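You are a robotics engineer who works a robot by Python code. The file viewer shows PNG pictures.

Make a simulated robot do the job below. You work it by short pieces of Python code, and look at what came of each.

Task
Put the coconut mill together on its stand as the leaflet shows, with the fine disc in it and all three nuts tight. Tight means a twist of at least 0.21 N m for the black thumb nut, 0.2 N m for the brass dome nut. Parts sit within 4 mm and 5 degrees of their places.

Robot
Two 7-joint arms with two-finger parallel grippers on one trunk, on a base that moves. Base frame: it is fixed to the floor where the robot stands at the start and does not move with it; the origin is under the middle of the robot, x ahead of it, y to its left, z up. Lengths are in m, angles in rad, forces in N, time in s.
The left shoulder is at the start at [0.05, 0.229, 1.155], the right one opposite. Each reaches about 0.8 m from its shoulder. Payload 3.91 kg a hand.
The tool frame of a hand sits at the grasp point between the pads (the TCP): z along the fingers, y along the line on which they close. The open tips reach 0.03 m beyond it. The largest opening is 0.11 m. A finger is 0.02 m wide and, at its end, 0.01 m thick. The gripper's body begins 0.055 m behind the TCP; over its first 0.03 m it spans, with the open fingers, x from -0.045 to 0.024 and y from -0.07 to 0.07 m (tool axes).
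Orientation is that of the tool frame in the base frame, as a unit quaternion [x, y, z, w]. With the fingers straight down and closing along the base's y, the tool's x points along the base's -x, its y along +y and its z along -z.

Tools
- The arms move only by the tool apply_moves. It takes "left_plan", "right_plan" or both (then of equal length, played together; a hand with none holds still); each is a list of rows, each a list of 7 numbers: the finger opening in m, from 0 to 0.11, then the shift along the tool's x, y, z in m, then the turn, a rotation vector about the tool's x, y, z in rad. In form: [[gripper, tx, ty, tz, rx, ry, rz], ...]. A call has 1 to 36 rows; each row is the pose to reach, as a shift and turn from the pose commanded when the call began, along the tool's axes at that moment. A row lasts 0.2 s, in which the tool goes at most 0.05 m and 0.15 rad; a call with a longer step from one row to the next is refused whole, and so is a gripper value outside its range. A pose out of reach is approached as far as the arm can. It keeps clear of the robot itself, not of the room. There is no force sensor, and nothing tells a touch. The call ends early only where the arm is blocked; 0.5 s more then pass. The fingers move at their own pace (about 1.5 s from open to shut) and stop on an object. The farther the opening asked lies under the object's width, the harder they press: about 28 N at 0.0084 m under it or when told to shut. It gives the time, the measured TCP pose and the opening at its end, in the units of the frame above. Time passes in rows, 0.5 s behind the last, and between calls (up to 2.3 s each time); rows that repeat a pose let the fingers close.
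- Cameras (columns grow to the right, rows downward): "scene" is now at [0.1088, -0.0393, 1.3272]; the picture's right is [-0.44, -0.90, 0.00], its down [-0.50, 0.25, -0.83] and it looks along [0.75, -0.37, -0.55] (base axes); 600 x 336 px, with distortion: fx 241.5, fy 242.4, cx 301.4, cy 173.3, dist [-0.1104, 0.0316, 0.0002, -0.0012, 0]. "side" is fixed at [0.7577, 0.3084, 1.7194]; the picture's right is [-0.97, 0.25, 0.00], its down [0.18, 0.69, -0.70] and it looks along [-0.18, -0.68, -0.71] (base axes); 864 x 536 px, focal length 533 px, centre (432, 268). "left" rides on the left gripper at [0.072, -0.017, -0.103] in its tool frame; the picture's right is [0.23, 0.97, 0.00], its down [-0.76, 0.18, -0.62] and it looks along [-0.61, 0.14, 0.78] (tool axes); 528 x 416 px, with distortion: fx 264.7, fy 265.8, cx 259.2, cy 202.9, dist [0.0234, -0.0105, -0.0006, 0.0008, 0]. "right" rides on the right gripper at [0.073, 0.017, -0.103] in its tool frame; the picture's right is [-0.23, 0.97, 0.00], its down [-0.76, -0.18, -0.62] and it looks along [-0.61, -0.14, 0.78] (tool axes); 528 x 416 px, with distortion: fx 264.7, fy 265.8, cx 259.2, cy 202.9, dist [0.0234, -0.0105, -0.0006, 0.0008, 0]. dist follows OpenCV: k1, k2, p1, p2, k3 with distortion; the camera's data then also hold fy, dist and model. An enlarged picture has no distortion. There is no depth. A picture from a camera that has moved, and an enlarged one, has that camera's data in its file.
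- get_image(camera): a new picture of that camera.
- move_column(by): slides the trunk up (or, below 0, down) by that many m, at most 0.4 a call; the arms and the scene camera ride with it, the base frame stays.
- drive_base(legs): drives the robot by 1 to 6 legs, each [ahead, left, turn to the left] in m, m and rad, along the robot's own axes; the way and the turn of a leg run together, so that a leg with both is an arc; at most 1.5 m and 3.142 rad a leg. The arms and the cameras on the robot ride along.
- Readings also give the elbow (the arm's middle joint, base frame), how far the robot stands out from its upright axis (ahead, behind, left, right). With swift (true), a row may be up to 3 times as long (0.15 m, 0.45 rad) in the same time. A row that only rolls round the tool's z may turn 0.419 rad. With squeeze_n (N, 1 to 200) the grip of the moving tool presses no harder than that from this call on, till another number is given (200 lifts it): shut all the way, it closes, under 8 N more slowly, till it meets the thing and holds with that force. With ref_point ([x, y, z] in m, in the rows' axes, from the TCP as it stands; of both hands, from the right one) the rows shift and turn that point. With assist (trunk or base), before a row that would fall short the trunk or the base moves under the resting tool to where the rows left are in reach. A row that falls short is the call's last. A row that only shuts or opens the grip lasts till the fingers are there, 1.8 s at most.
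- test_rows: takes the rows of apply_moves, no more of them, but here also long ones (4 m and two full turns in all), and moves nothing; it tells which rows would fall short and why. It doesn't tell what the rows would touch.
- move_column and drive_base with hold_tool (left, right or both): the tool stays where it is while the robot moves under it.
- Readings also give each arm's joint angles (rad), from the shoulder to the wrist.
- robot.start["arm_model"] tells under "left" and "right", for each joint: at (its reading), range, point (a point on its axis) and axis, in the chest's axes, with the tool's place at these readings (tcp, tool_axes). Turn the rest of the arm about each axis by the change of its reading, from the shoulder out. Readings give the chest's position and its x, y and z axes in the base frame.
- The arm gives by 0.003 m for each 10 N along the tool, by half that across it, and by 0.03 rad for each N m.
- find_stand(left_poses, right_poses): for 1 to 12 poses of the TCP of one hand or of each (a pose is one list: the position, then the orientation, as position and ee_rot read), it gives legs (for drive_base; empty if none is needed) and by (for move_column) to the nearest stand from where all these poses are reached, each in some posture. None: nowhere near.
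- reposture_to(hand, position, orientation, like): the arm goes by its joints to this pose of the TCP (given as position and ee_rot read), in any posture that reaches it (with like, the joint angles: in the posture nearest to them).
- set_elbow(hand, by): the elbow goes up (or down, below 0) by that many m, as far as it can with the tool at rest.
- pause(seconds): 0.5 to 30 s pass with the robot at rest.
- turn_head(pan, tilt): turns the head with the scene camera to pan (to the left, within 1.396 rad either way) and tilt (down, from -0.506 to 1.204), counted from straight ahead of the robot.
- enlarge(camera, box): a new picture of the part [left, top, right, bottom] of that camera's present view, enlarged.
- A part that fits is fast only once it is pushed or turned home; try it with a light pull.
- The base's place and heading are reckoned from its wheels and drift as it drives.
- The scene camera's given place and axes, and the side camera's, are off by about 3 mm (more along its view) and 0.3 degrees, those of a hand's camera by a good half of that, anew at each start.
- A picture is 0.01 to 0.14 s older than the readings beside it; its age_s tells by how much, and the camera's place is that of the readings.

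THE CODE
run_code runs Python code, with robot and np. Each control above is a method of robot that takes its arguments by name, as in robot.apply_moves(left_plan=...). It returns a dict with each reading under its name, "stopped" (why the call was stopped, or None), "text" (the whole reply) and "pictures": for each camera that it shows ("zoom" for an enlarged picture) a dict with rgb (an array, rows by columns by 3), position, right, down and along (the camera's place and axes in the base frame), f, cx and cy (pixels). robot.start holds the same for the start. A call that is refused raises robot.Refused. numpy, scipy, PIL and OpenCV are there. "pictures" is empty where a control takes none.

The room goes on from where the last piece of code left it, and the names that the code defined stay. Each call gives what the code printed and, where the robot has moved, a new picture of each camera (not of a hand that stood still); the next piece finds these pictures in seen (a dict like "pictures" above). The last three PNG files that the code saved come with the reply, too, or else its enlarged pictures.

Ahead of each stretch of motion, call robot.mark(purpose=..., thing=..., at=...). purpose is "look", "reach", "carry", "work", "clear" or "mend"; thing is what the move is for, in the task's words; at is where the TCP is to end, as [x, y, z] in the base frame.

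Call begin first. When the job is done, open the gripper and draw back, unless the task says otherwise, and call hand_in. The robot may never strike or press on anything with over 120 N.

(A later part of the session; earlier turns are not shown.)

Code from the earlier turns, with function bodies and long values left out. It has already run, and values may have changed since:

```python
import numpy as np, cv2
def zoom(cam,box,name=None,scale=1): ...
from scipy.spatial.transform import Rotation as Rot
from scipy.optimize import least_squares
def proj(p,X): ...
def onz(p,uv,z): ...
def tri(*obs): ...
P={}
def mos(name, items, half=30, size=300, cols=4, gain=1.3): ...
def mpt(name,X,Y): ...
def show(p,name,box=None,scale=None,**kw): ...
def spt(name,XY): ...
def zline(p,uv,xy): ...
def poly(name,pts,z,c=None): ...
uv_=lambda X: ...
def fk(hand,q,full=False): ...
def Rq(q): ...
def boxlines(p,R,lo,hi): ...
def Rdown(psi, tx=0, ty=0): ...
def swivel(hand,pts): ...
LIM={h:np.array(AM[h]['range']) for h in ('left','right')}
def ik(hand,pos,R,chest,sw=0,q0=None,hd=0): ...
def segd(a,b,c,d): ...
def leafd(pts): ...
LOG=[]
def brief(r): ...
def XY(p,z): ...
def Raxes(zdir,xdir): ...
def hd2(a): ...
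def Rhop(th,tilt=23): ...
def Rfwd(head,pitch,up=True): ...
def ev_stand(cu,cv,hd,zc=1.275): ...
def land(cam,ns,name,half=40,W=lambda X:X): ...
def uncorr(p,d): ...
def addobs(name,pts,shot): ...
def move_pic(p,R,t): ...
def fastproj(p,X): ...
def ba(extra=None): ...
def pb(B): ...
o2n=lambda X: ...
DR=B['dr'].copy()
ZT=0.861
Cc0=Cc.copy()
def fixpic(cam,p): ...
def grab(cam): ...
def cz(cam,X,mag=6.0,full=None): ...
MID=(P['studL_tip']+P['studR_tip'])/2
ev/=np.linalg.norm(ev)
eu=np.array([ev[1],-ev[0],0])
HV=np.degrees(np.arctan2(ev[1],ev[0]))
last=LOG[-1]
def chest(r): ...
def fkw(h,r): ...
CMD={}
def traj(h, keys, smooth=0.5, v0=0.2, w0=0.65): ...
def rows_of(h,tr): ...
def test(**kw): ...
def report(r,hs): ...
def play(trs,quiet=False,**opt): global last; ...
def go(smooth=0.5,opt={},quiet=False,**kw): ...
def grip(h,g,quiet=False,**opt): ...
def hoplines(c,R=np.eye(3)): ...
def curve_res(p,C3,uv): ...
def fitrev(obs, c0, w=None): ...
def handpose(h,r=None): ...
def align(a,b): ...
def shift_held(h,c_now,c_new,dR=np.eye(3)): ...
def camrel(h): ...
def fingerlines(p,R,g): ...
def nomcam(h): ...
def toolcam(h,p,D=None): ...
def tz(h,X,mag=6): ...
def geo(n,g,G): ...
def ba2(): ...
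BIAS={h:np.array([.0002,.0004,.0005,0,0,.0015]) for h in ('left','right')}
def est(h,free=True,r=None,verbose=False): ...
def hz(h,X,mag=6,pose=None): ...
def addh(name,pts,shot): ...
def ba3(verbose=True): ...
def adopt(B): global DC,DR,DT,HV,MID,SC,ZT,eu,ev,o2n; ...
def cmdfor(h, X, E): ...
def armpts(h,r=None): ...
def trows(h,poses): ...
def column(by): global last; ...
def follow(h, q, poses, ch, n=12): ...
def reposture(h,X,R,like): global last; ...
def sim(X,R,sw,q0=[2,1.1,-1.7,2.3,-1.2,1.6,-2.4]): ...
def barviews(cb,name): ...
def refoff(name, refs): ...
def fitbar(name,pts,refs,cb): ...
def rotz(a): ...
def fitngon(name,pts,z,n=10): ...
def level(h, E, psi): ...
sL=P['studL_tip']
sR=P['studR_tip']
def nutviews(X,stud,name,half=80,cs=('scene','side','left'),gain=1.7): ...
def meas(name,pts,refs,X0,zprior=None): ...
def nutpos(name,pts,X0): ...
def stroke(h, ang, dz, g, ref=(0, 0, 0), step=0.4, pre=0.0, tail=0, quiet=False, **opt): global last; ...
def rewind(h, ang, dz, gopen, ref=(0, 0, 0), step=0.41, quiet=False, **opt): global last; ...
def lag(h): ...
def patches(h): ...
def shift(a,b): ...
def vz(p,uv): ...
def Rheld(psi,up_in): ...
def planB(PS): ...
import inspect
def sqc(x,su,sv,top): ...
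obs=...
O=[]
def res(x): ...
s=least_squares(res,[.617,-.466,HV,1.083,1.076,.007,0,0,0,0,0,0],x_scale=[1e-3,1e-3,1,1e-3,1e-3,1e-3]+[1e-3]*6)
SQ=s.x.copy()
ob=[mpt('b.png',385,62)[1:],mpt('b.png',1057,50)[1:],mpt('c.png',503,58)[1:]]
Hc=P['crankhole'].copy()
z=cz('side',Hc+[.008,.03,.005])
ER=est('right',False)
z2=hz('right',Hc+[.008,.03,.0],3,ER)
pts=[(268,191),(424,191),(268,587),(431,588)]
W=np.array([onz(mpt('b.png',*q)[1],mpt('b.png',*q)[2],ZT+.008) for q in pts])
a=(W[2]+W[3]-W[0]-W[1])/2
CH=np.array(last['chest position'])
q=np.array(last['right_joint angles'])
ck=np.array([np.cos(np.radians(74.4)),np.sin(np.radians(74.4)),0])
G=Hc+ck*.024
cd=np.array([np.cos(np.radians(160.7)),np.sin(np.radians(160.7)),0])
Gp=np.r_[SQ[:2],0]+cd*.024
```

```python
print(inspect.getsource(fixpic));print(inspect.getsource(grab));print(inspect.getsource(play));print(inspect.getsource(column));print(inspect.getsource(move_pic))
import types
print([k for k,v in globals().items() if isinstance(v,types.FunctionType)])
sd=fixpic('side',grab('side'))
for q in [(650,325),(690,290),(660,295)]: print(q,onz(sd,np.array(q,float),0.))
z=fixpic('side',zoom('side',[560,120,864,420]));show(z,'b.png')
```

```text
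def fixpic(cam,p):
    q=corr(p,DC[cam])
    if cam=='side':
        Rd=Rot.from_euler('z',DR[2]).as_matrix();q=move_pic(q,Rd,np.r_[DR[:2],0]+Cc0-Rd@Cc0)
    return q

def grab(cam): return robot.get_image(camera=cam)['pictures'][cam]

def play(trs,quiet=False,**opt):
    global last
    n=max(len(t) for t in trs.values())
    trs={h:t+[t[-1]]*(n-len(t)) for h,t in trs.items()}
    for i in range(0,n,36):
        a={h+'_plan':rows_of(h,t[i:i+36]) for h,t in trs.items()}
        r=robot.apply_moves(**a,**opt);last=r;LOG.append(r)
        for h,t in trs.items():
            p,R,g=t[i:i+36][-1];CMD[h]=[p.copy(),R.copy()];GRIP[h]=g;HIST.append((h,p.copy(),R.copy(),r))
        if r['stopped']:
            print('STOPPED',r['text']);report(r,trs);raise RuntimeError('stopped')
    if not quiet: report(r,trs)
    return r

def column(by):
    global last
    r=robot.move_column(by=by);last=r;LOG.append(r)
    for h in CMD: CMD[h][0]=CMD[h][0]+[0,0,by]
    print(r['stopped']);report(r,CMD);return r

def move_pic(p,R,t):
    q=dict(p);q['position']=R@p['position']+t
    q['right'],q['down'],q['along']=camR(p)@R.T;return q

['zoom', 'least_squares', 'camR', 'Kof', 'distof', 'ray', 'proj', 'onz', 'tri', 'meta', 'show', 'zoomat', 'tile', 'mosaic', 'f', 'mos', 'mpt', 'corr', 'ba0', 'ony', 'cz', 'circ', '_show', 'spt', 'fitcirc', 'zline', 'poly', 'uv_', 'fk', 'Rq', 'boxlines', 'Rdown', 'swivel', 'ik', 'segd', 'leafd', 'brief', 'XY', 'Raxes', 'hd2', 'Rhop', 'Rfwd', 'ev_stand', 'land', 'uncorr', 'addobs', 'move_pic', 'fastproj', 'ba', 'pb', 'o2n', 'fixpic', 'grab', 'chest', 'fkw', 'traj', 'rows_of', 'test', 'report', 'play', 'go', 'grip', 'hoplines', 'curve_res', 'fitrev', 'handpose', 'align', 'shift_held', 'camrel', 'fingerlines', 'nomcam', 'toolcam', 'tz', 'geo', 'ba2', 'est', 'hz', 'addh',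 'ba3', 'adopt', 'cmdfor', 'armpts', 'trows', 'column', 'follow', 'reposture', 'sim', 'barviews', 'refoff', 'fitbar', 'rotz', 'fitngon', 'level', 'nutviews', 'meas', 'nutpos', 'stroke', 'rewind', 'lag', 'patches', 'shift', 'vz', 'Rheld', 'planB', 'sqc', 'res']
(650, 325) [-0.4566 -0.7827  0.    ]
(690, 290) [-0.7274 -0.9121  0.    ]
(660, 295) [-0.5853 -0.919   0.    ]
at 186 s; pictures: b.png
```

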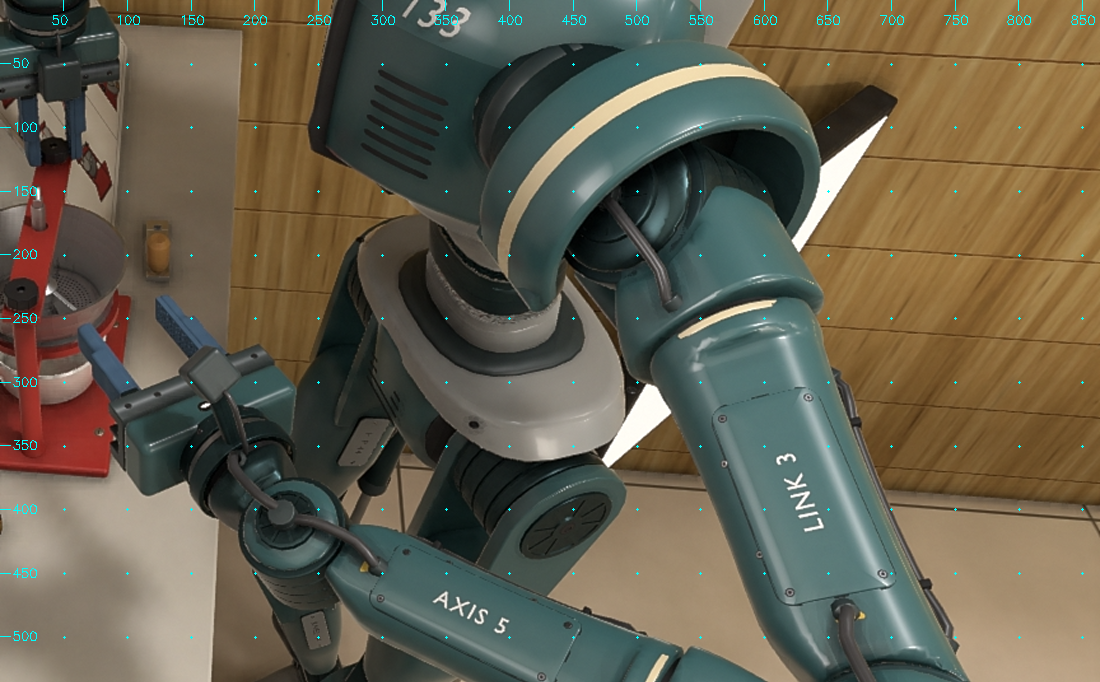

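```python
print(DR,Cc0)
DOME=np.r_[P['dome'][:2],ZT+.0315]
SH=np.r_[SQ[:2],0]
def planC(d,psi=254.4,verbose=True):
    ch=CH+np.r_[d,0];st=CMD['right'][0]+[0,0,.035]+np.r_[d,0]
    poses=[(np.r_[G[:2],1.05],Rdown(psi)),(np.r_[G[:2],.97],Rdown(psi)),(G,Rdown(psi)),(np.r_[G[:2],1.0],Rdown(psi)),(np.r_[G[:2]+[.02,.02],1.13],Rdown(psi+20)),(Gp+[0,0,.03],Rdown(psi+86.3)),(Gp,Rdown(psi+86.3)),(Gp+[0,0,.05],Rdown(psi+86.3)),
      (np.r_[DOME[:2],1.14],Rdown(55)),(DOME,Rdown(55)),(np.r_[DOME[:2],1.15],Rdown(150)),(SH+[0,0,1.13],Rdown(240)),(SH+[0,0,1.115],Rdown(240))]
    print('shift',d)
    for qq,(X,R) in zip(follow('right',q,poses,ch,n=8),poses):
        p_,R_,pp=fk('right',qq,True);pp=pp+ch
        print(np.round(X,3),np.round(qq,2),'err',round(np.linalg.norm(p_+ch-X)*1000,1),'elb',np.round(pp[3],3),'leaf',round(leafd(pp),3))
q=np.array(last['right_joint angles'])
for d in ([-.09,0],[-.06,.09],[-.03,.13]): planC(d)
```

```text
[-0.0027  0.001   0.0034] [ 0.6205 -0.4655  0.    ]
shift [-0.09, 0]
[ 0.464 -0.624  1.05 ] [ 1.22  1.36 -1.34  2.45 -1.7   1.56  2.93] err 0.0 elb [ 0.306 -0.88   1.247] leaf 0.228
[ 0.464 -0.624  0.97 ] [ 1.05  1.31 -1.48  2.37 -1.97  1.38  2.94] err 0.0 elb [ 0.312 -0.876  1.224] leaf 0.191
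[ 0.464 -0.624  0.892] [ 0.91  1.22 -1.59  2.22 -2.16  1.22  2.95] err 0.0 elb [ 0.324 -0.865  1.195] leaf 0.153
[ 0.464 -0.624  1.   ] [ 1.11  1.34 -1.43  2.41 -1.87  1.44  2.93] err 0.0 elb [ 0.309 -0.878  1.234] leaf 0.206
[ 0.484 -0.604  1.13 ] [ 1.42  1.22 -1.21  2.38 -1.44  1.76  2.66] err 0.0 elb [ 0.349 -0.866  1.261] leaf 0.266
[ 0.595 -0.458  1.138] [ 1.49  0.57 -1.3   1.88 -1.56  1.81  1.63] err 0.0 elb [ 0.496 -0.733  1.256] leaf 0.187
[ 0.595 -0.458  1.108] [ 1.44  0.58 -1.33  1.89 -1.62  1.76  1.63] err 0.0 elb [ 0.493 -0.736  1.242] leaf 0.178
[ 0.595 -0.458  1.158] [ 1.53  0.57 -1.27  1.86 -1.53  1.84  1.64] err 0.0 elb [ 0.498 -0.731  1.266] leaf 0.193
[ 0.704 -0.309  1.14 ] [ 1.59 -0.03 -1.39  1.01 -1.65  1.74  0.07] err 0.0 elb [ 0.535 -0.553  1.282] leaf 0.222
[ 0.704 -0.309  0.892] [ 1.2  -0.12 -1.59  0.75 -1.85  1.32 -0.05] err 0.0 elb [ 0.511 -0.525  1.161] leaf 0.187
[ 0.704 -0.309  1.15 ] [ 1.63 -0.03 -1.43  1.   -1.59  1.73 -1.59] err 0.0 elb [ 0.534 -0.553  1.294] leaf 0.231
[ 0.617 -0.466  1.13 ] [ 1.55  0.59 -1.39  1.8  -1.55  1.74 -2.98] err 0.0 elb [ 0.495 -0.736  1.27 ] leaf 0.197
[ 0.617 -0.466  1.115] [ 1.52  0.59 -1.41  1.81 -1.58  1.71 -2.98] err 0.0 elb [ 0.494 -0.737  1.262] leaf 0.192
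shift [-0.06, 0.09]
[ 0.464 -0.624  1.05 ] [ 1.21  1.75 -1.38  2.44 -1.66  1.42  2.54] err 0.0 elb [ 0.224 -0.8    1.288] leaf 0.228
[ 0.464 -0.624  0.97 ] [ 1.06  1.66 -1.56  2.36 -1.9   1.2   2.61] err 0.0 elb [ 0.25  -0.802  1.275] leaf 0.191
[ 0.464 -0.624  0.892] [ 0.94  1.51 -1.68  2.2  -2.1   1.02  2.69] err 0.0 elb [ 0.285 -0.799  1.248] leaf 0.153
[ 0.464 -0.624  1.   ] [ 1.11  1.7  -1.49  2.4  -1.82  1.28  2.58] err 0.0 elb [ 0.239 -0.801  1.282] leaf 0.206
[ 0.484 -0.604  1.13 ] [ 1.38  1.62 -1.18  2.4  -1.42  1.7   2.29] err 0.0 elb [ 0.261 -0.801  1.279] leaf 0.267
[ 0.595 -0.458  1.138] [ 1.45  0.89 -1.23  2.07 -1.52  1.82  1.52] err 0.0 elb [ 0.466 -0.719  1.252] leaf 0.209
[ 0.595 -0.458  1.108] [ 1.39  0.9  -1.27  2.09 -1.59  1.77  1.51] err 0.0 elb [ 0.462 -0.722  1.24 ] leaf 0.203
[ 0.595 -0.458  1.158] [ 1.49  0.88 -1.21  2.06 -1.48  1.86  1.52] err 0.0 elb [ 0.469 -0.717  1.261] leaf 0.213
[ 0.704 -0.309  1.14 ] [ 1.54  0.3  -1.33  1.43 -1.64  1.79  0.16] err 0.0 elb [ 0.558 -0.564  1.266] leaf 0.194
[ 0.704 -0.309  0.892] [ 1.16  0.25 -1.55  1.24 -1.92  1.37  0.06] err 0.0 elb [ 0.536 -0.549  1.15 ] leaf 0.153
[ 0.704 -0.309  1.15 ] [ 1.6   0.31 -1.39  1.42 -1.57  1.76 -1.5 ] err 0.0 elb [ 0.557 -0.565  1.284] leaf 0.207
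[ 0.617 -0.466  1.13 ] [ 1.44  0.86 -1.25  2.02 -1.57  1.82 -3.  ] err 7.2 elb [ 0.471 -0.714  1.251] leaf 0.206
[ 0.617 -0.466  1.115] [ 1.51  0.88 -1.38  2.03 -1.57  1.73 -3.  ] err 7.2 elb [ 0.467 -0.718  1.262] leaf 0.209
shift [-0.03, 0.13]
[ 0.464 -0.624  1.05 ] [ 1.22  1.95 -1.43  2.43 -1.63  1.35  2.34] err 0.0 elb [ 0.198 -0.747  1.307] leaf 0.228
[ 0.464 -0.624  0.97 ] [ 1.1   1.83 -1.65  2.35 -1.88  1.11  2.43] err 0.0 elb [ 0.231 -0.756  1.298] leaf 0.191
[ 0.464 -0.624  0.892] [ 1.    1.66 -1.8   2.2  -2.08  0.92  2.55] err 0.0 elb [ 0.276 -0.761  1.272] leaf 0.153
[ 0.464 -0.624  1.   ] [ 1.14  1.88 -1.57  2.39 -1.79  1.2   2.39] err 0.0 elb [ 0.217 -0.752  1.304] leaf 0.206
[ 0.484 -0.604  1.13 ] [ 1.35  1.84 -1.17  2.41 -1.4   1.65  2.09] err 0.0 elb [ 0.225 -0.755  1.293] leaf 0.267
[ 0.595 -0.458  1.138] [ 1.41  1.06 -1.18  2.19 -1.49  1.82  1.47] err 0.0 elb [ 0.453 -0.712  1.252] leaf 0.221
[ 0.595 -0.458  1.108] [ 1.35  1.07 -1.22  2.21 -1.56  1.76  1.45] err 0.0 elb [ 0.448 -0.714  1.242] leaf 0.211
[ 0.595 -0.458  1.158] [ 1.45  1.05 -1.16  2.18 -1.44  1.86  1.47] err 0.0 elb [ 0.456 -0.71   1.26 ] leaf 0.223
[ 0.704 -0.309  1.14 ] [ 1.5   0.45 -1.29  1.64 -1.62  1.82  0.21] err 0.0 elb [ 0.573 -0.569  1.256] leaf 0.176
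[ 0.704 -0.309  0.892] [ 1.12  0.42 -1.53  1.46 -1.97  1.39  0.11] err 0.0 elb [ 0.548 -0.558  1.144] leaf 0.136
[ 0.704 -0.309  1.15 ] [ 1.57  0.46 -1.36  1.63 -1.56  1.78 -1.45] err 0.0 elb [ 0.572 -0.572  1.277] leaf 0.191
[ 0.617 -0.466  1.13 ] [ 1.32  0.99 -1.1   2.14 -1.57  1.88 -3.  ] err 11.2 elb [ 0.466 -0.701  1.235] leaf 0.203
[ 0.617 -0.466  1.115] [ 1.44  1.03 -1.3   2.16 -1.57  1.76 -3.  ] err 11.2 elb [ 0.461 -0.707  1.255] leaf 0.211
at 186 s; pictures: none, as the robot has not moved
```

```python
robot.mark(purpose='clear',thing='black thumb nut',at=[0.5845,-0.5532,1.125])
l0=lag('right')
grip('right',.044,quiet=True);l1=lag('right');print('spring back',l0-l1)
go(right=[dict(p=CMD['right'][0]+[0,0,.04],v=.12)])
nutviews(sR+[0,0,.0],'studR_tip','a.png',cs=('side','left'),half=90)
```

```text
lag mrad [-1.   0.2  2.5] mean 0.6
lag mrad [-1.   0.4  2.4] mean 0.6
spring back -0.02788389014921644
right t 187.7 pos [ 0.5839 -0.553   1.1258] read-cmd mm [-0.6  0.2  0.7] fk-cmd [ 0.8 -0.2  1. ] rot mrad [ 2.9 -2.8 -1. ] fkrot [-0.3 -1.2 -2. ] 
   grip 0.0436 q [ 1.457  1.018 -1.26   2.347 -1.464  1.765  2.871] elbow [ 0.4966 -0.8339  1.2556] chest [ 0.2666 -0.3522  1.2704]
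at 188 s; pictures: scene, right, side, a.png
```

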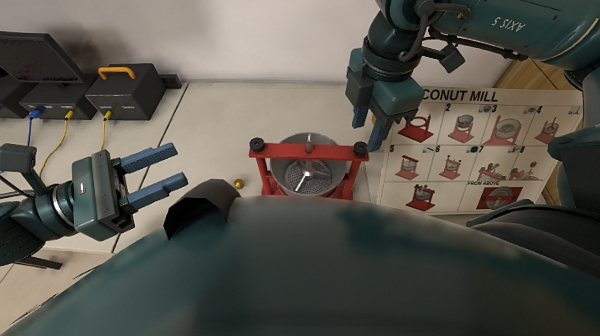

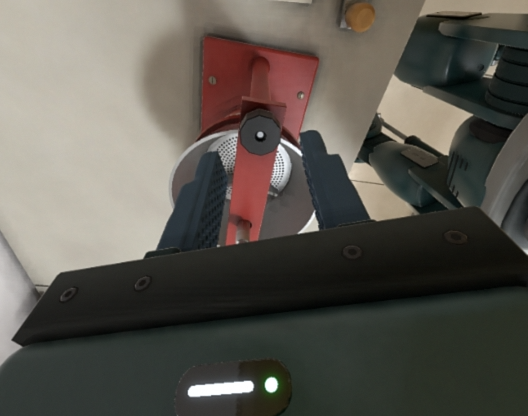

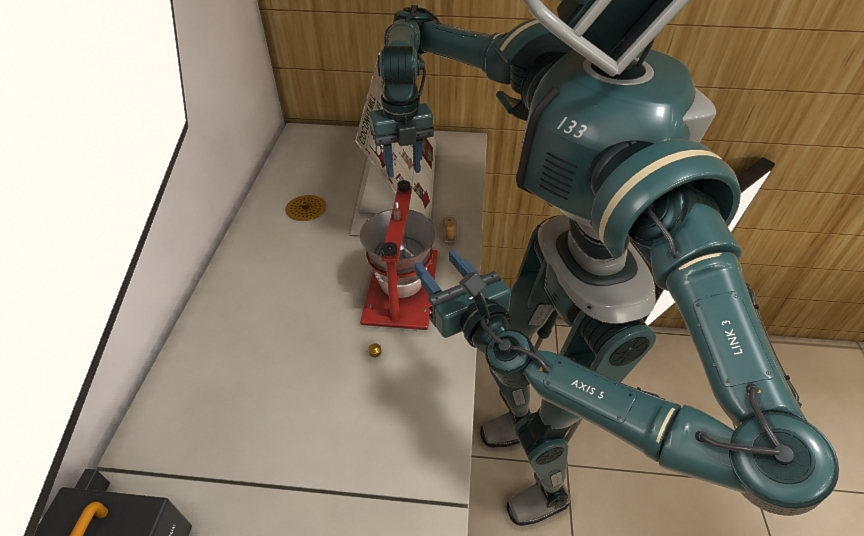

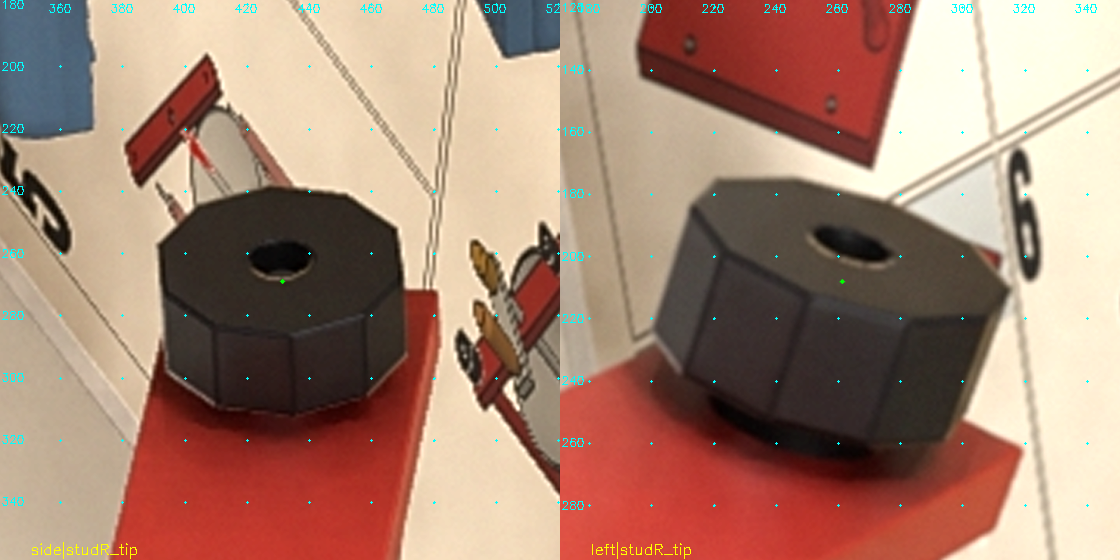

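```python
robot.mark(purpose='reach',thing='crank',at=[round(float(x),3) for x in G])
r0=last
r=robot.drive_base(legs=[[-.06,.09,0]]);last=r;LOG.append(r)
print(r['text'])
d=np.array(r['robot x, y, heading'])-np.array(r0['robot x, y, heading']);print(d)
for h in CMD:
    print(h,np.array(r[h+'_position'])-CMD[h][0],Rot.from_matrix(Rq(r[h+'_ee_rot'])@CMD[h][1].T).as_rotvec(),fkw(h,r)[0]-CMD[h][0])
```

```text
time_s: 189.5
left_position: [0.5289, -0.1418, 1.131]
left_ee_rot: [0.568, -0.45, 0.54, 0.426]
left_gripper_width: 0.0497
left_joint angles: [0.574, 1.379, -1.049, 2.337, -0.087, 0.415, -1.984]
left_elbow: [0.3053, 0.2687, 1.2097]
right_position: [0.5232, -0.4611, 1.1247]
right_ee_rot: [0.72, -0.694, 0.0, -0.002]
right_gripper_width: 0.0436
right_joint angles: [1.456, 1.018, -1.26, 2.347, -1.466, 1.765, 2.869]
right_elbow: [0.4379, -0.7433, 1.2562]
trunk travel left (down, up): [-0.49, 0.013]
robot x, y, heading: [0.2051, -0.261, 0.004]
stands out: [0.374, 0.295, 0.596, 0.546]
chest position: [0.205, -0.261, 1.2697]
chest axes: [[1.0, 0.0044, 0.0003], [-0.0044, 1.0, -0.0002], [-0.0003, 0.0002, 1.0]]
head pan, tilt: [-0.3, 1.0]
[-0.0612  0.0907  0.003 ]
left [-0.0611  0.0932  0.001 ] [ 0.0003 -0.0021  0.0059] [-0.0607  0.0924  0.0002]
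right [-0.0613  0.0921 -0.0004] [ 0.0029 -0.0028  0.0019] [-0.0603  0.0912  0.0001]
at 189 s; pictures: scene, right, left, side
```

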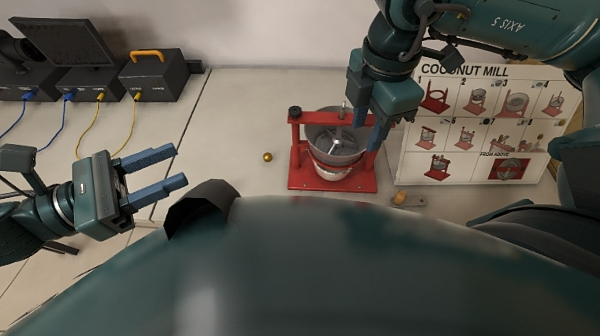

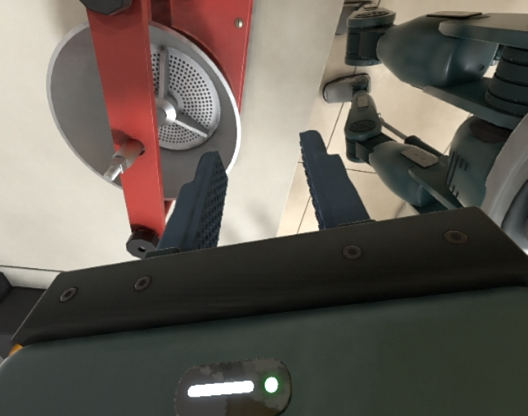

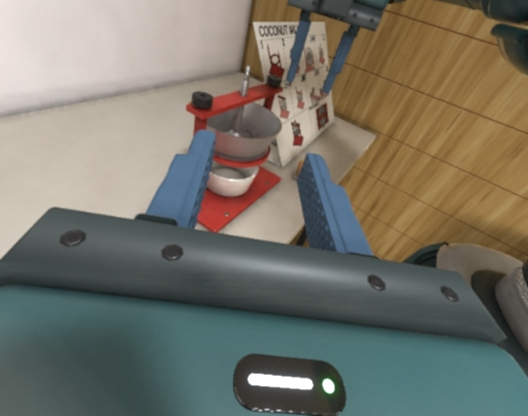

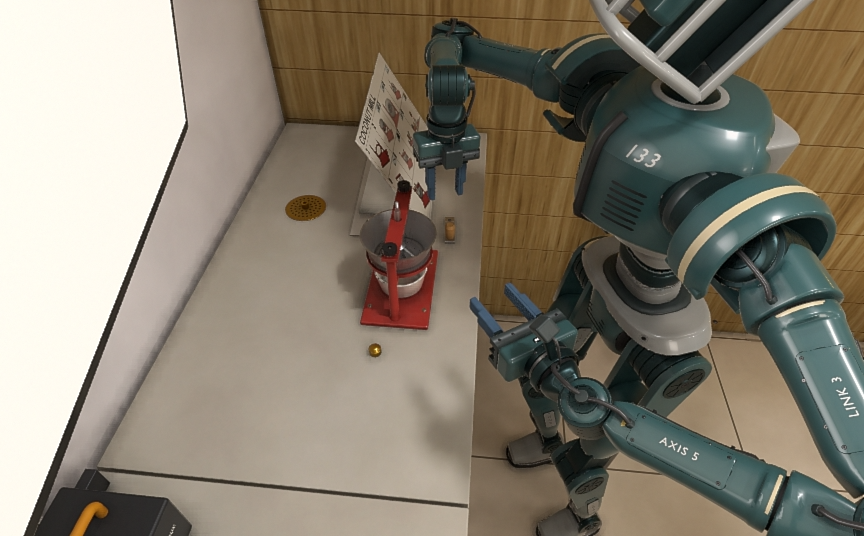

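```python
c0=np.r_[r0['robot x, y, heading'][:2],0];Rd=Rot.from_euler('z',.002).as_matrix()
for h in CMD:
    CMD[h]=[c0+Rd@(CMD[h][0]-c0)+[-.0611,.091,0],Rd@CMD[h][1]]
ER=est('right',verbose=True);EL=est('left',verbose=True)
P['tip']=np.array([0.6175,-0.4662,1.0957]);P['nutL']=np.r_[sL[:2],1.0682];P['nutR']=np.r_[sR[:2],1.0683];P['crankhole']=np.array([0.457,-0.6468,0.8687])
it=[]
full=grab('scene')
for n in ('tip','nutL','crankhole','scr_fl','scr_fr'):
    z=cz('scene',P[n],full=full);it.append(('scene|'+n,z,proj(z,P[n]),proj(z,[P[n]])))
for n in ('tip','nutL','scr_fr'):
    z=hz('right',P[n],6,ER);it.append(('right|'+n,z,proj(z,P[n]),proj(z,[P[n]])))
for n in ('tip','nutL','nutR','scr_fl'):
    z=hz('left',P[n],6,EL);it.append(('left|'+n,z,proj(z,P[n]),proj(z,[P[n]])))
mos('b.png',it,half=30,size=330,cols=4,gain=1.6)
```

```text
[[-0.6  0.4 -0.4  2.9 -2.8 -0.1]
 [ 0.4 -0.4  0.1 -1.  -2.4 -1.2]
 [ 0.2 -0.8  1.3  1.6 -1.2  0.9]]
[[ 0.2  1.6  1.   0.3 -2.1  3.9]
 [ 0.6  0.8  0.2 -0.1 -1.5  1.4]
 [ 2.6  0.1 -0.1  0.7 -2.9  2.7]]
at 189 s; pictures: b.png
```

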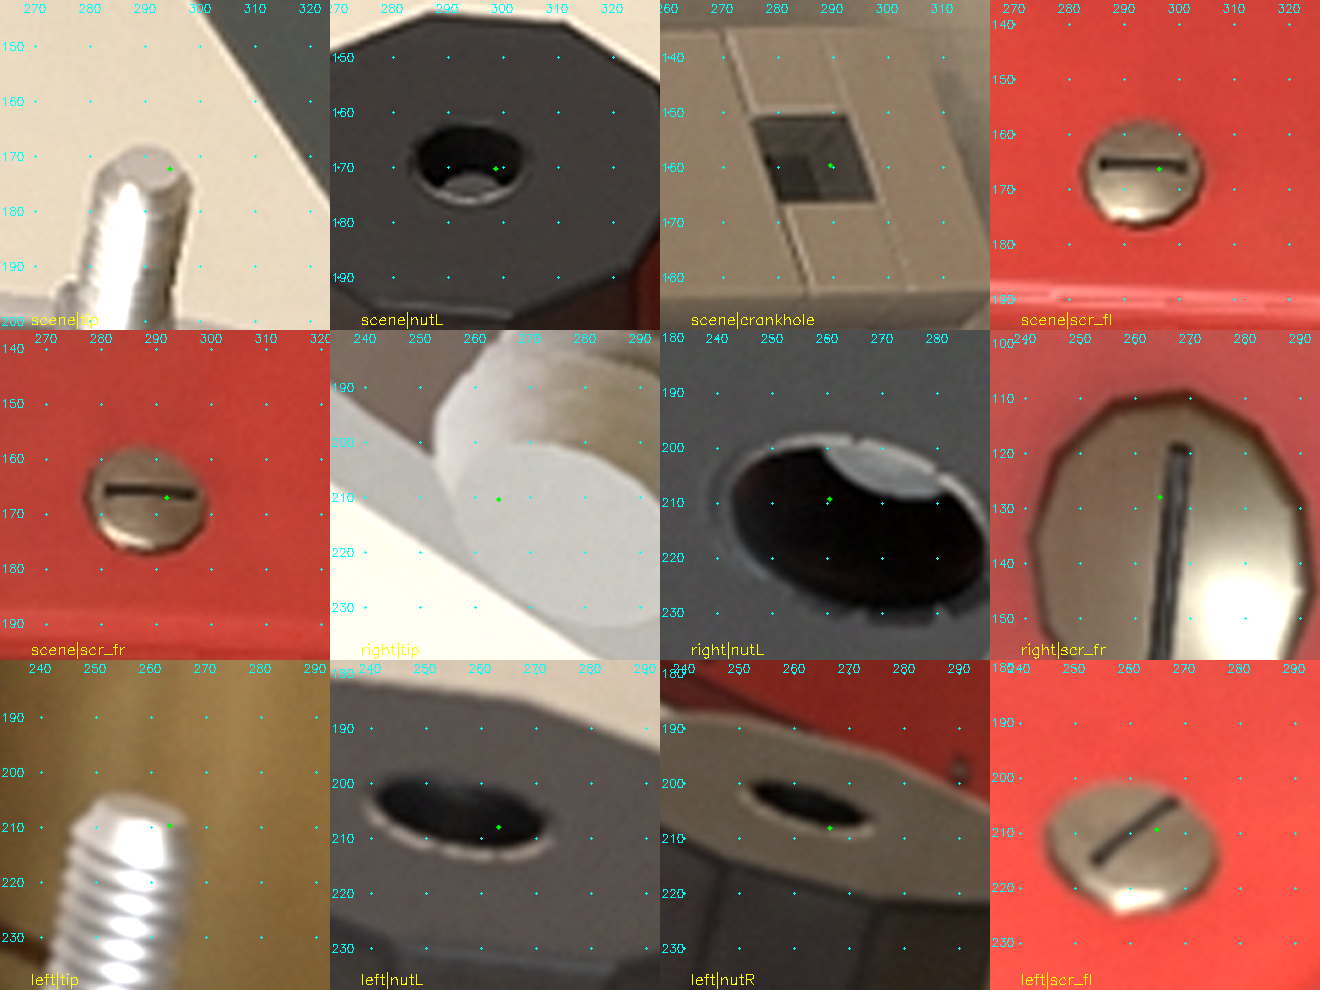

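```python
pts=[(148,168),(469,164),(814,159),(1143,165),(149,493),(566,535),(858,526),(1177,530),(135,811),(459,815),(808,808),(1135,834)]
O=[mpt('b.png',*q_) for q_ in pts]
Cm=np.r_[MID[:2],0]
def Tf(x,X): return Cm+Rot.from_euler('z',x[2]).apply(np.array(X)-Cm)+[x[0],x[1],0]
def res(x):
    r=[]
    for l,p,uv in O:
        c_,n=l.split('|');X=Tf(x,P[n]);o={'scene':x[3:5],'right':x[5:7],'left':x[7:9]}[c_]
        r.append(((proj(p,X)-uv)*np.linalg.norm(X-p['position'])/p['f']+o)/.0004)
    return np.r_[np.concatenate(r),x[3:9]/.0007,x[2]/.003]
s=least_squares(res,np.zeros(9),x_scale=1e-3);print(np.round(s.x*1000,2),np.round(s.fun,1))
xd=s.x.copy()
P_old={k:v.copy() for k,v in P.items()}
for k in P: P[k]=Tf(xd,P[k])
sL=Tf(xd,sL);sR=Tf(xd,sR);MID=Tf(xd,MID);TIP=P['tip'].copy();SQ[:2]=Tf(xd,np.r_[SQ[:2],0])[:2];SQ[2]+=np.degrees(xd[2]);HV+=np.degrees(xd[2])
ev=np.array([np.cos(np.radians(HV)),np.sin(np.radians(HV)),0]);eu=np.array([ev[1],-ev[0],0])
# side camera: compose
Cn=Tf(xd,Cc0+np.r_[DR[:2],0]);DR=np.r_[(Cn-Cc0)[:2],DR[2]+xd[2]]
print(TIP,SQ[:3],P['crankhole'],P['dome'],DR)
z=cz('side',TIP);z2=cz('scene',P['crankhole']+[.008,.03,0]);
mos('b.png',[('side',z,proj(z,TIP),proj(z,[TIP])),('scene',z2,proj(z2,P['crankhole']+[.008,.03,0]),proj(z2,[P['crankhole']]))],half=130,size=650,cols=2)
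```

```text
[ 0.48  1.32  0.9   0.01 -0.21  0.78 -0.42 -0.56 -0.81] [-0.2 -0.5  0.7  0.2 -0.2  0.2 -0.3  0.2  0.   0.1 -0.7  0.4  0.5 -0.5 -0.4  0.4  0.7  0.2  0.4  0.  -0.3  1.4 -0.4 -0.9  0.  -0.3  1.1 -0.6 -0.8
 -1.2  0.3]
[ 0.618  -0.4649  1.0957] [ 0.6179 -0.4648 70.7834] [ 0.4576 -0.6456  0.8687] [ 0.7045 -0.3076  0.8738] [-0.0022  0.0024  0.0043]
at 189 s; pictures: b.png
```

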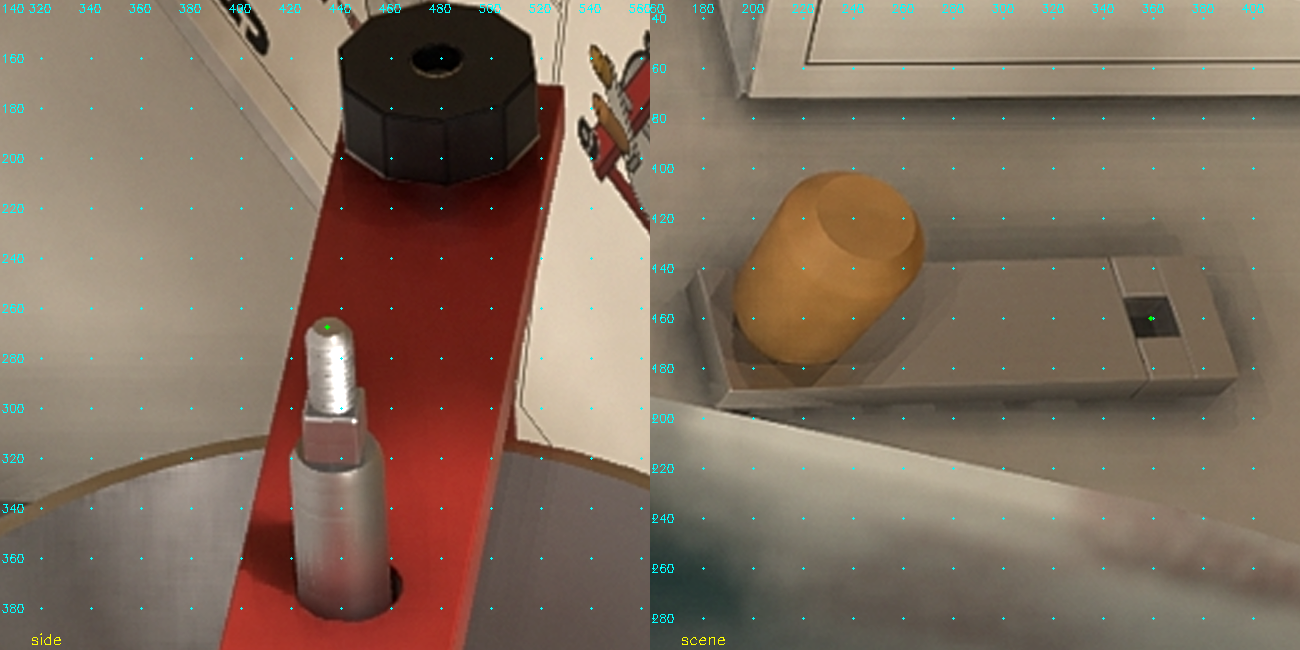

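```python
z=zoom('scene',[450,100,565,165]);show(z,'a.png',gain=1.3,grid=None) if 'grid' in show.__code__.co_varnames else show(z,'a.png')
z=zoom('scene',[410,130,550,190]);show(z,'b.png',gain=1.3)
```

```text
Traceback (most recent call last):
  File "code120", line 1, in <module>
    z=zoom('scene',[450,100,565,165]);show(z,'a.png',gain=1.3,grid=None) if 'grid' in show.__code__.co_varnames else show(z,'a.png')
                                                                                                                     ~~~~^^^^^^^^^^^
  File "code13", line 10, in show
    SH[name]=(p,box,scale);_show(p,name,box,scale,**kw)
    ~~^^^^^^
IndexError: only integers, slices (`:`), ellipsis (`...`), numpy.newaxis (`None`) and integer or boolean arrays are valid indices
at 189 s; pictures: 559_zoom.png
```

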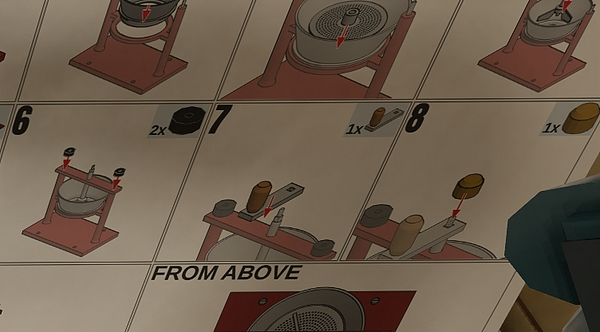

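```python
SH={}
z=zoom('scene',[410,130,550,190]);show(z,'b.png',gain=1.7)
z=zoom('scene',[475,145,545,185]);show(z,'a.png',gain=1.7)
```

```text
at 189 s; pictures: b.png, a.png
```

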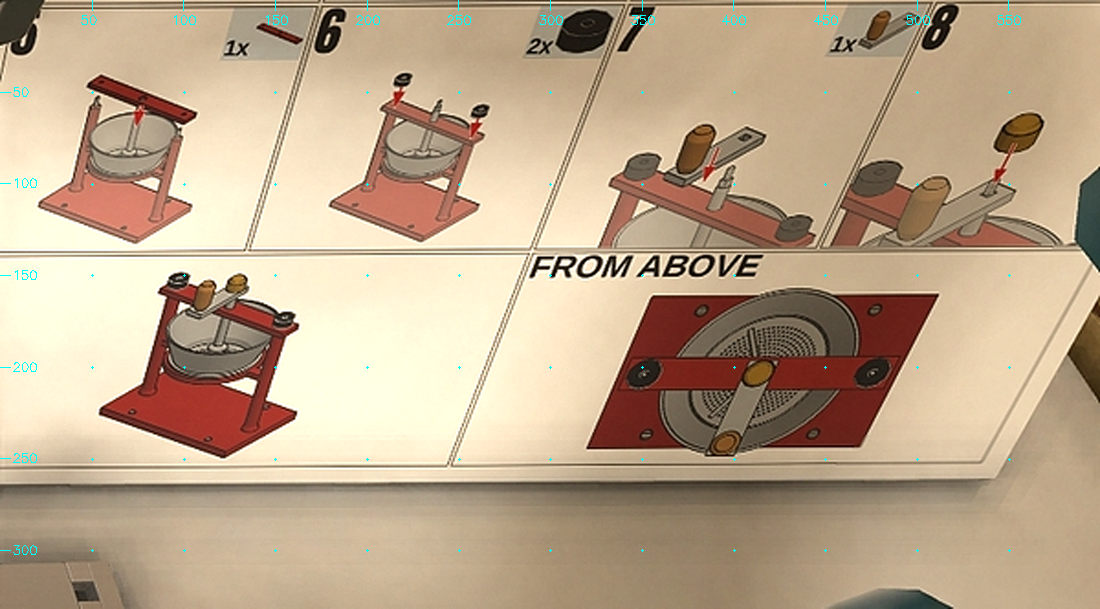

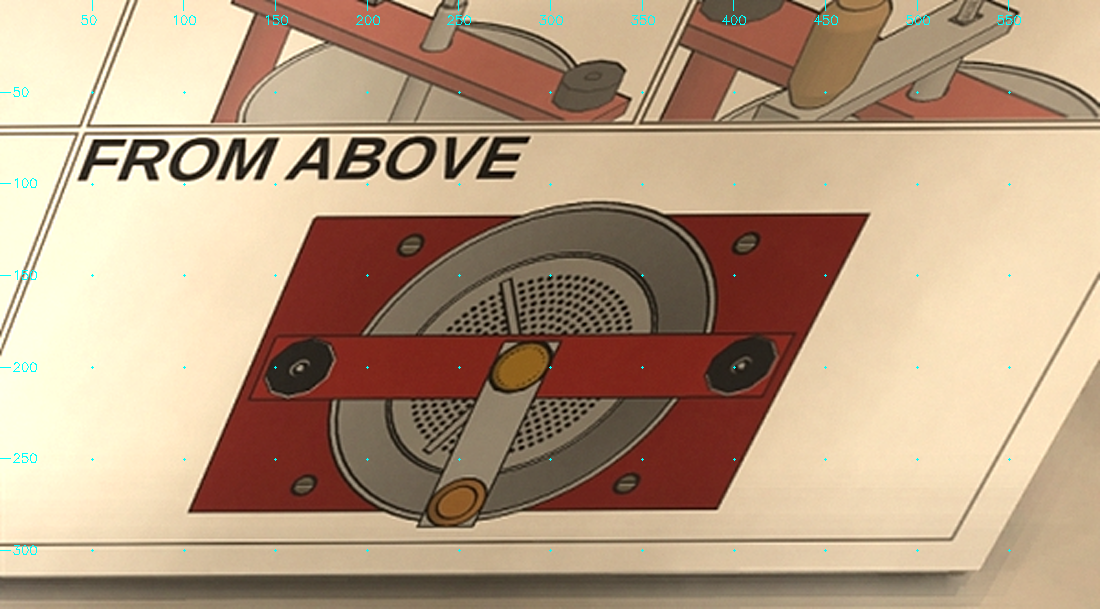

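```python
HCK=74.45+np.degrees(xd[2]);ck=np.array([np.cos(np.radians(HCK)),np.sin(np.radians(HCK)),0])
G=P['crankhole']+ck*.024;G[2]=ZT+.0312
print(BIAS)
Rg=Rdown(HCK+180)
keys=[dict(p=[.485,-.56,1.09],R=Rdown(263),g=.044,v=.2),dict(p=XY(G,1.02)-BIAS['right'][:3],R=Rg,v=.2),dict(p=XY(G,.915)-BIAS['right'][:3],v=.16)]
test(right=keys)
```

```text
{'left': array([0.0003, 0.0005, 0.001 , 0.    , 0.    , 0.0015]), 'right': array([0.    , 0.    , 0.0002, 0.001 , 0.    , 0.    ])}
11 rows: every row is in reach
at 189 s; pictures: scene, side
```

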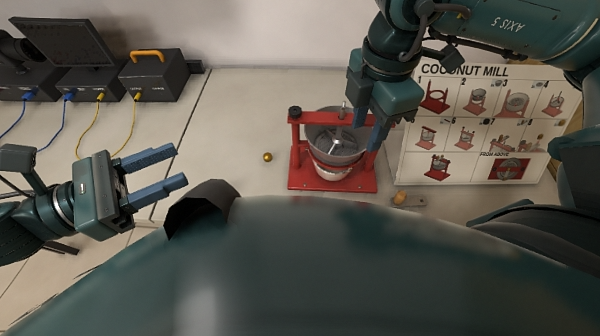

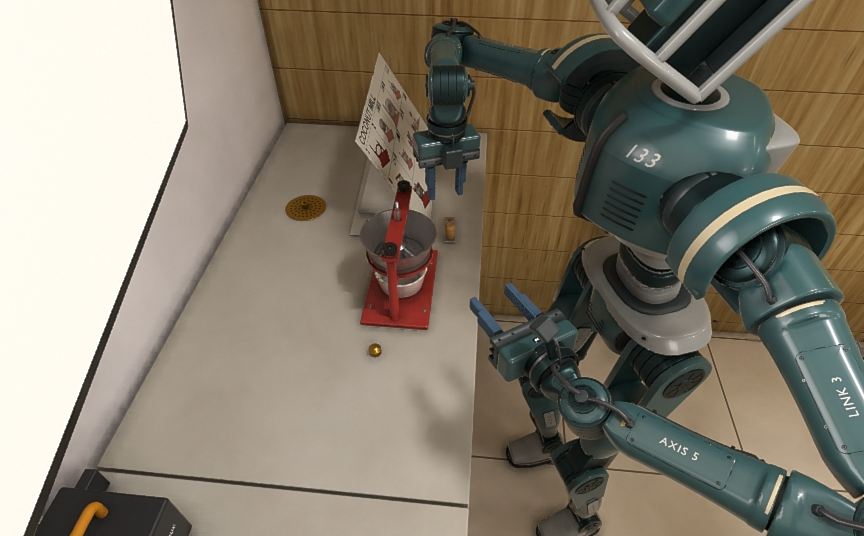

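```python
robot.mark(purpose='reach',thing='crank',at=[round(float(x),4) for x in G])
go(right=keys)
ER=est('right',verbose=True)
z=hz('right',P['crankhole']+ck*.012,2.2,ER)
c_=P['crankhole'];nk=np.array([-ck[1],ck[0],0])
box=[c_-ck*.0118+nk*.0119,c_+ck*.0775+nk*.0119,c_+ck*.0775-nk*.0119,c_-ck*.0118-nk*.0119]
show(z,'a.png',pts=proj(z,box+[c_]),gain=1.4)
```

```text
right t 192.1 pos [ 0.4645 -0.6236  0.9154] read-cmd mm [ 0.4 -1.1  0.6] fk-cmd [-0.  -0.1  0. ] rot mrad [ 0.4  2.8 -0.5] fkrot [ 1.   3.  -1.8] 
   grip 0.0436 q [ 0.922  1.566 -1.592  2.257 -2.035  1.073  2.658] elbow [ 0.2761 -0.8008  1.2588] chest [ 0.2051 -0.2608  1.2697]
[[ 0.4 -1.1  0.6  0.4  2.8 -0.5]
 [-0.  -0.1  0.   1.   3.  -1.8]
 [-0.2 -0.9  2.1  0.7  2.8 -0.5]]
at 192 s; pictures: scene, right, side, a.png
```

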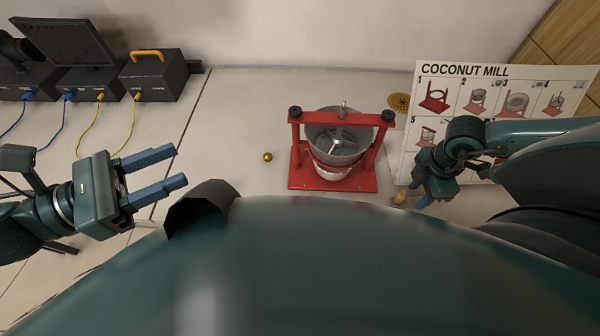

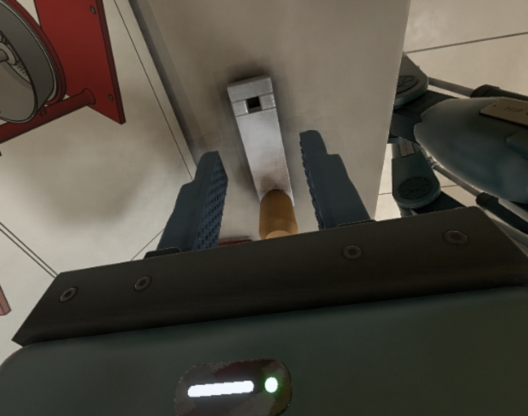

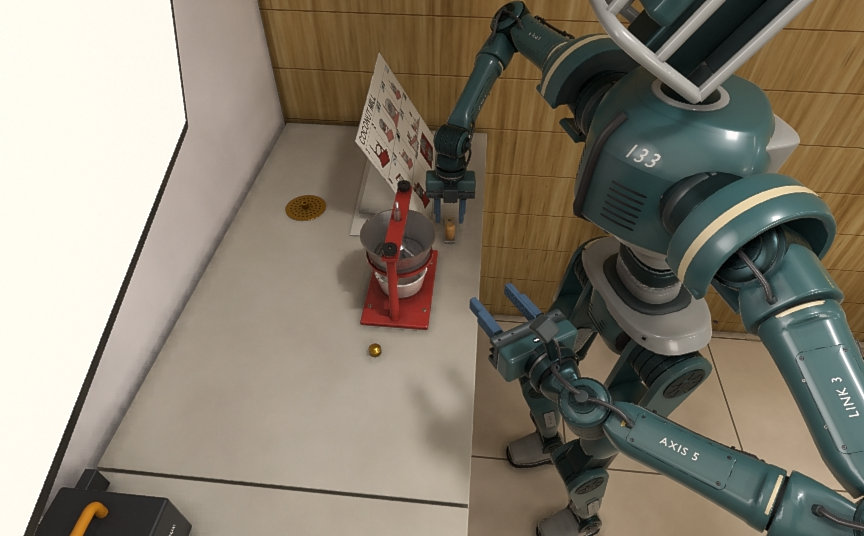

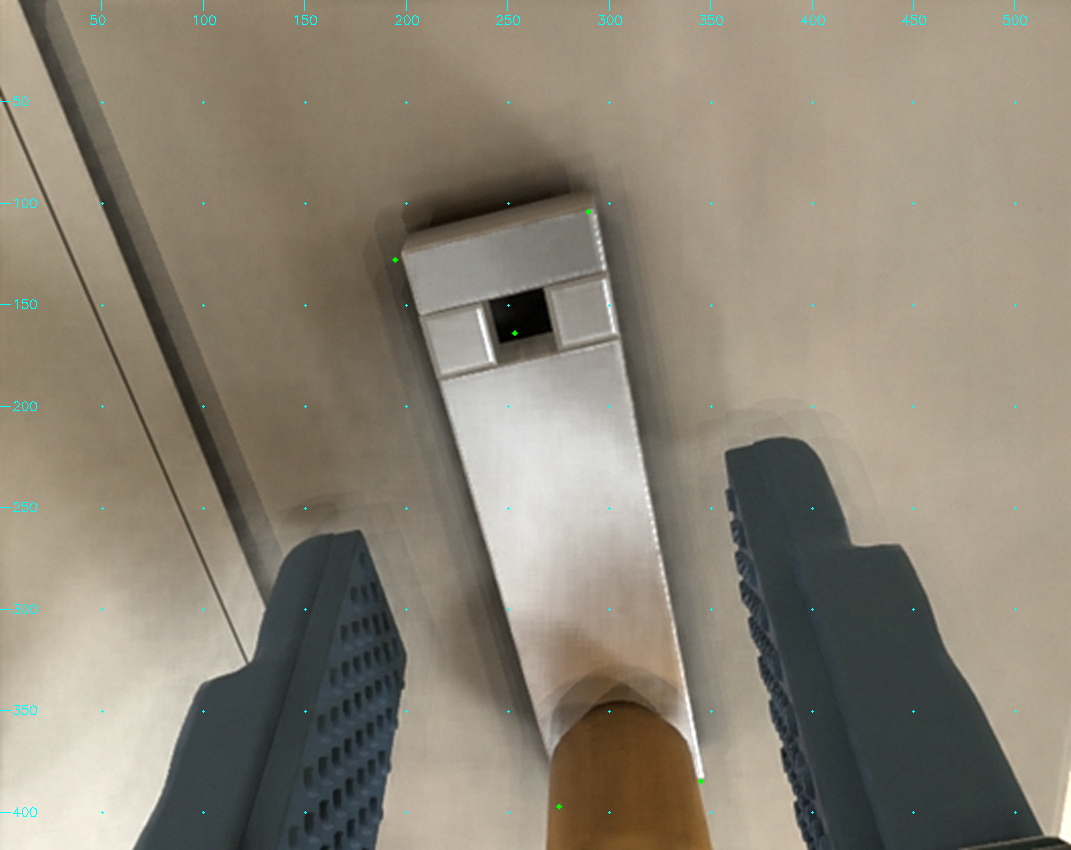

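```python
def sp(px,z_): 
    o=spt('a.png',px)
    return onz(*o,z_) if isinstance(o,tuple) else onz(z,o,z_)
C=[sp(q_,.8687) for q_ in [(402,251),(595,206),(704,778),(441,380),(621,340),(493,301),(545,288),(554,350),(500,363)]]
print(np.round(C,4))
print('w',np.linalg.norm(C[0]-C[1]),np.linalg.norm(C[3]-C[4]),'edge head',np.degrees(np.arctan2(*(C[2]-C[1])[1::-1])))
hc=np.mean(C[5:],0);print('hole',hc,'in tool',ER[1].T@(hc-ER[0]),'mid',ER[1].T@((C[3]+C[4])/2-ER[0]), 'psi',np.degrees(np.arctan2(ER[1][1,0],ER[1][0,0]))%360)
```

```text
[[ 0.4647 -0.6606  0.8687]
 [ 0.442  -0.6539  0.8687]
 [ 0.4661 -0.5681  0.8687]
 [ 0.4689 -0.6449  0.8687]
 [ 0.4463 -0.6384  0.8687]
 [ 0.458  -0.6503  0.8687]
 [ 0.4517 -0.6485  0.8687]
 [ 0.4543 -0.6413  0.8687]
 [ 0.4611 -0.6432  0.8687]]
w 0.02359618258363867 0.023477569936029254 edge head 74.30721042895563
hole [ 0.4563 -0.6458  0.8687] in tool [0.0241 0.0013 0.0468] mid [0.0197 0.0012 0.0468] psi 254.46610683834655
at 192 s; pictures: none, as the robot has not moved
```

```python
tg=CMD['right'][0]+ER[1]@[0,.0012,0]+[0,0,-.0236]
go(right=[dict(p=tg,v=.06)],quiet=True)
grip('right',0.)
ER=est('right',verbose=True)
z=tz('right',[.02,0,.024],3.2);show(z,'a.png',gain=1.4)
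z2=cz('side',G-[0,0,.02]);show(z2,'b.png',gain=1.4)
```

```text
right t 194.1 pos [ 0.4635 -0.6227  0.8909] read-cmd mm [ 0.6 -0.5 -0.3] fk-cmd [0.7 0.7 0.4] rot mrad [-3.2 -2.4 -0.5] fkrot [-1.6 -7.5  0.3] 
   grip 0.0235 q [ 0.878  1.522 -1.62   2.215 -2.107  1.019  2.695] elbow [ 0.2866 -0.7964  1.244 ] chest [ 0.2051 -0.2609  1.2697]
[[ 0.6 -0.5 -0.3 -3.2 -2.4 -0.5]
 [ 0.7  0.7  0.4 -1.6 -7.5  0.3]
 [-1.6 -1.1  1.7 -2.2 -5.3  0.1]]
at 194 s; pictures: scene, right, side, a.png, b.png
```

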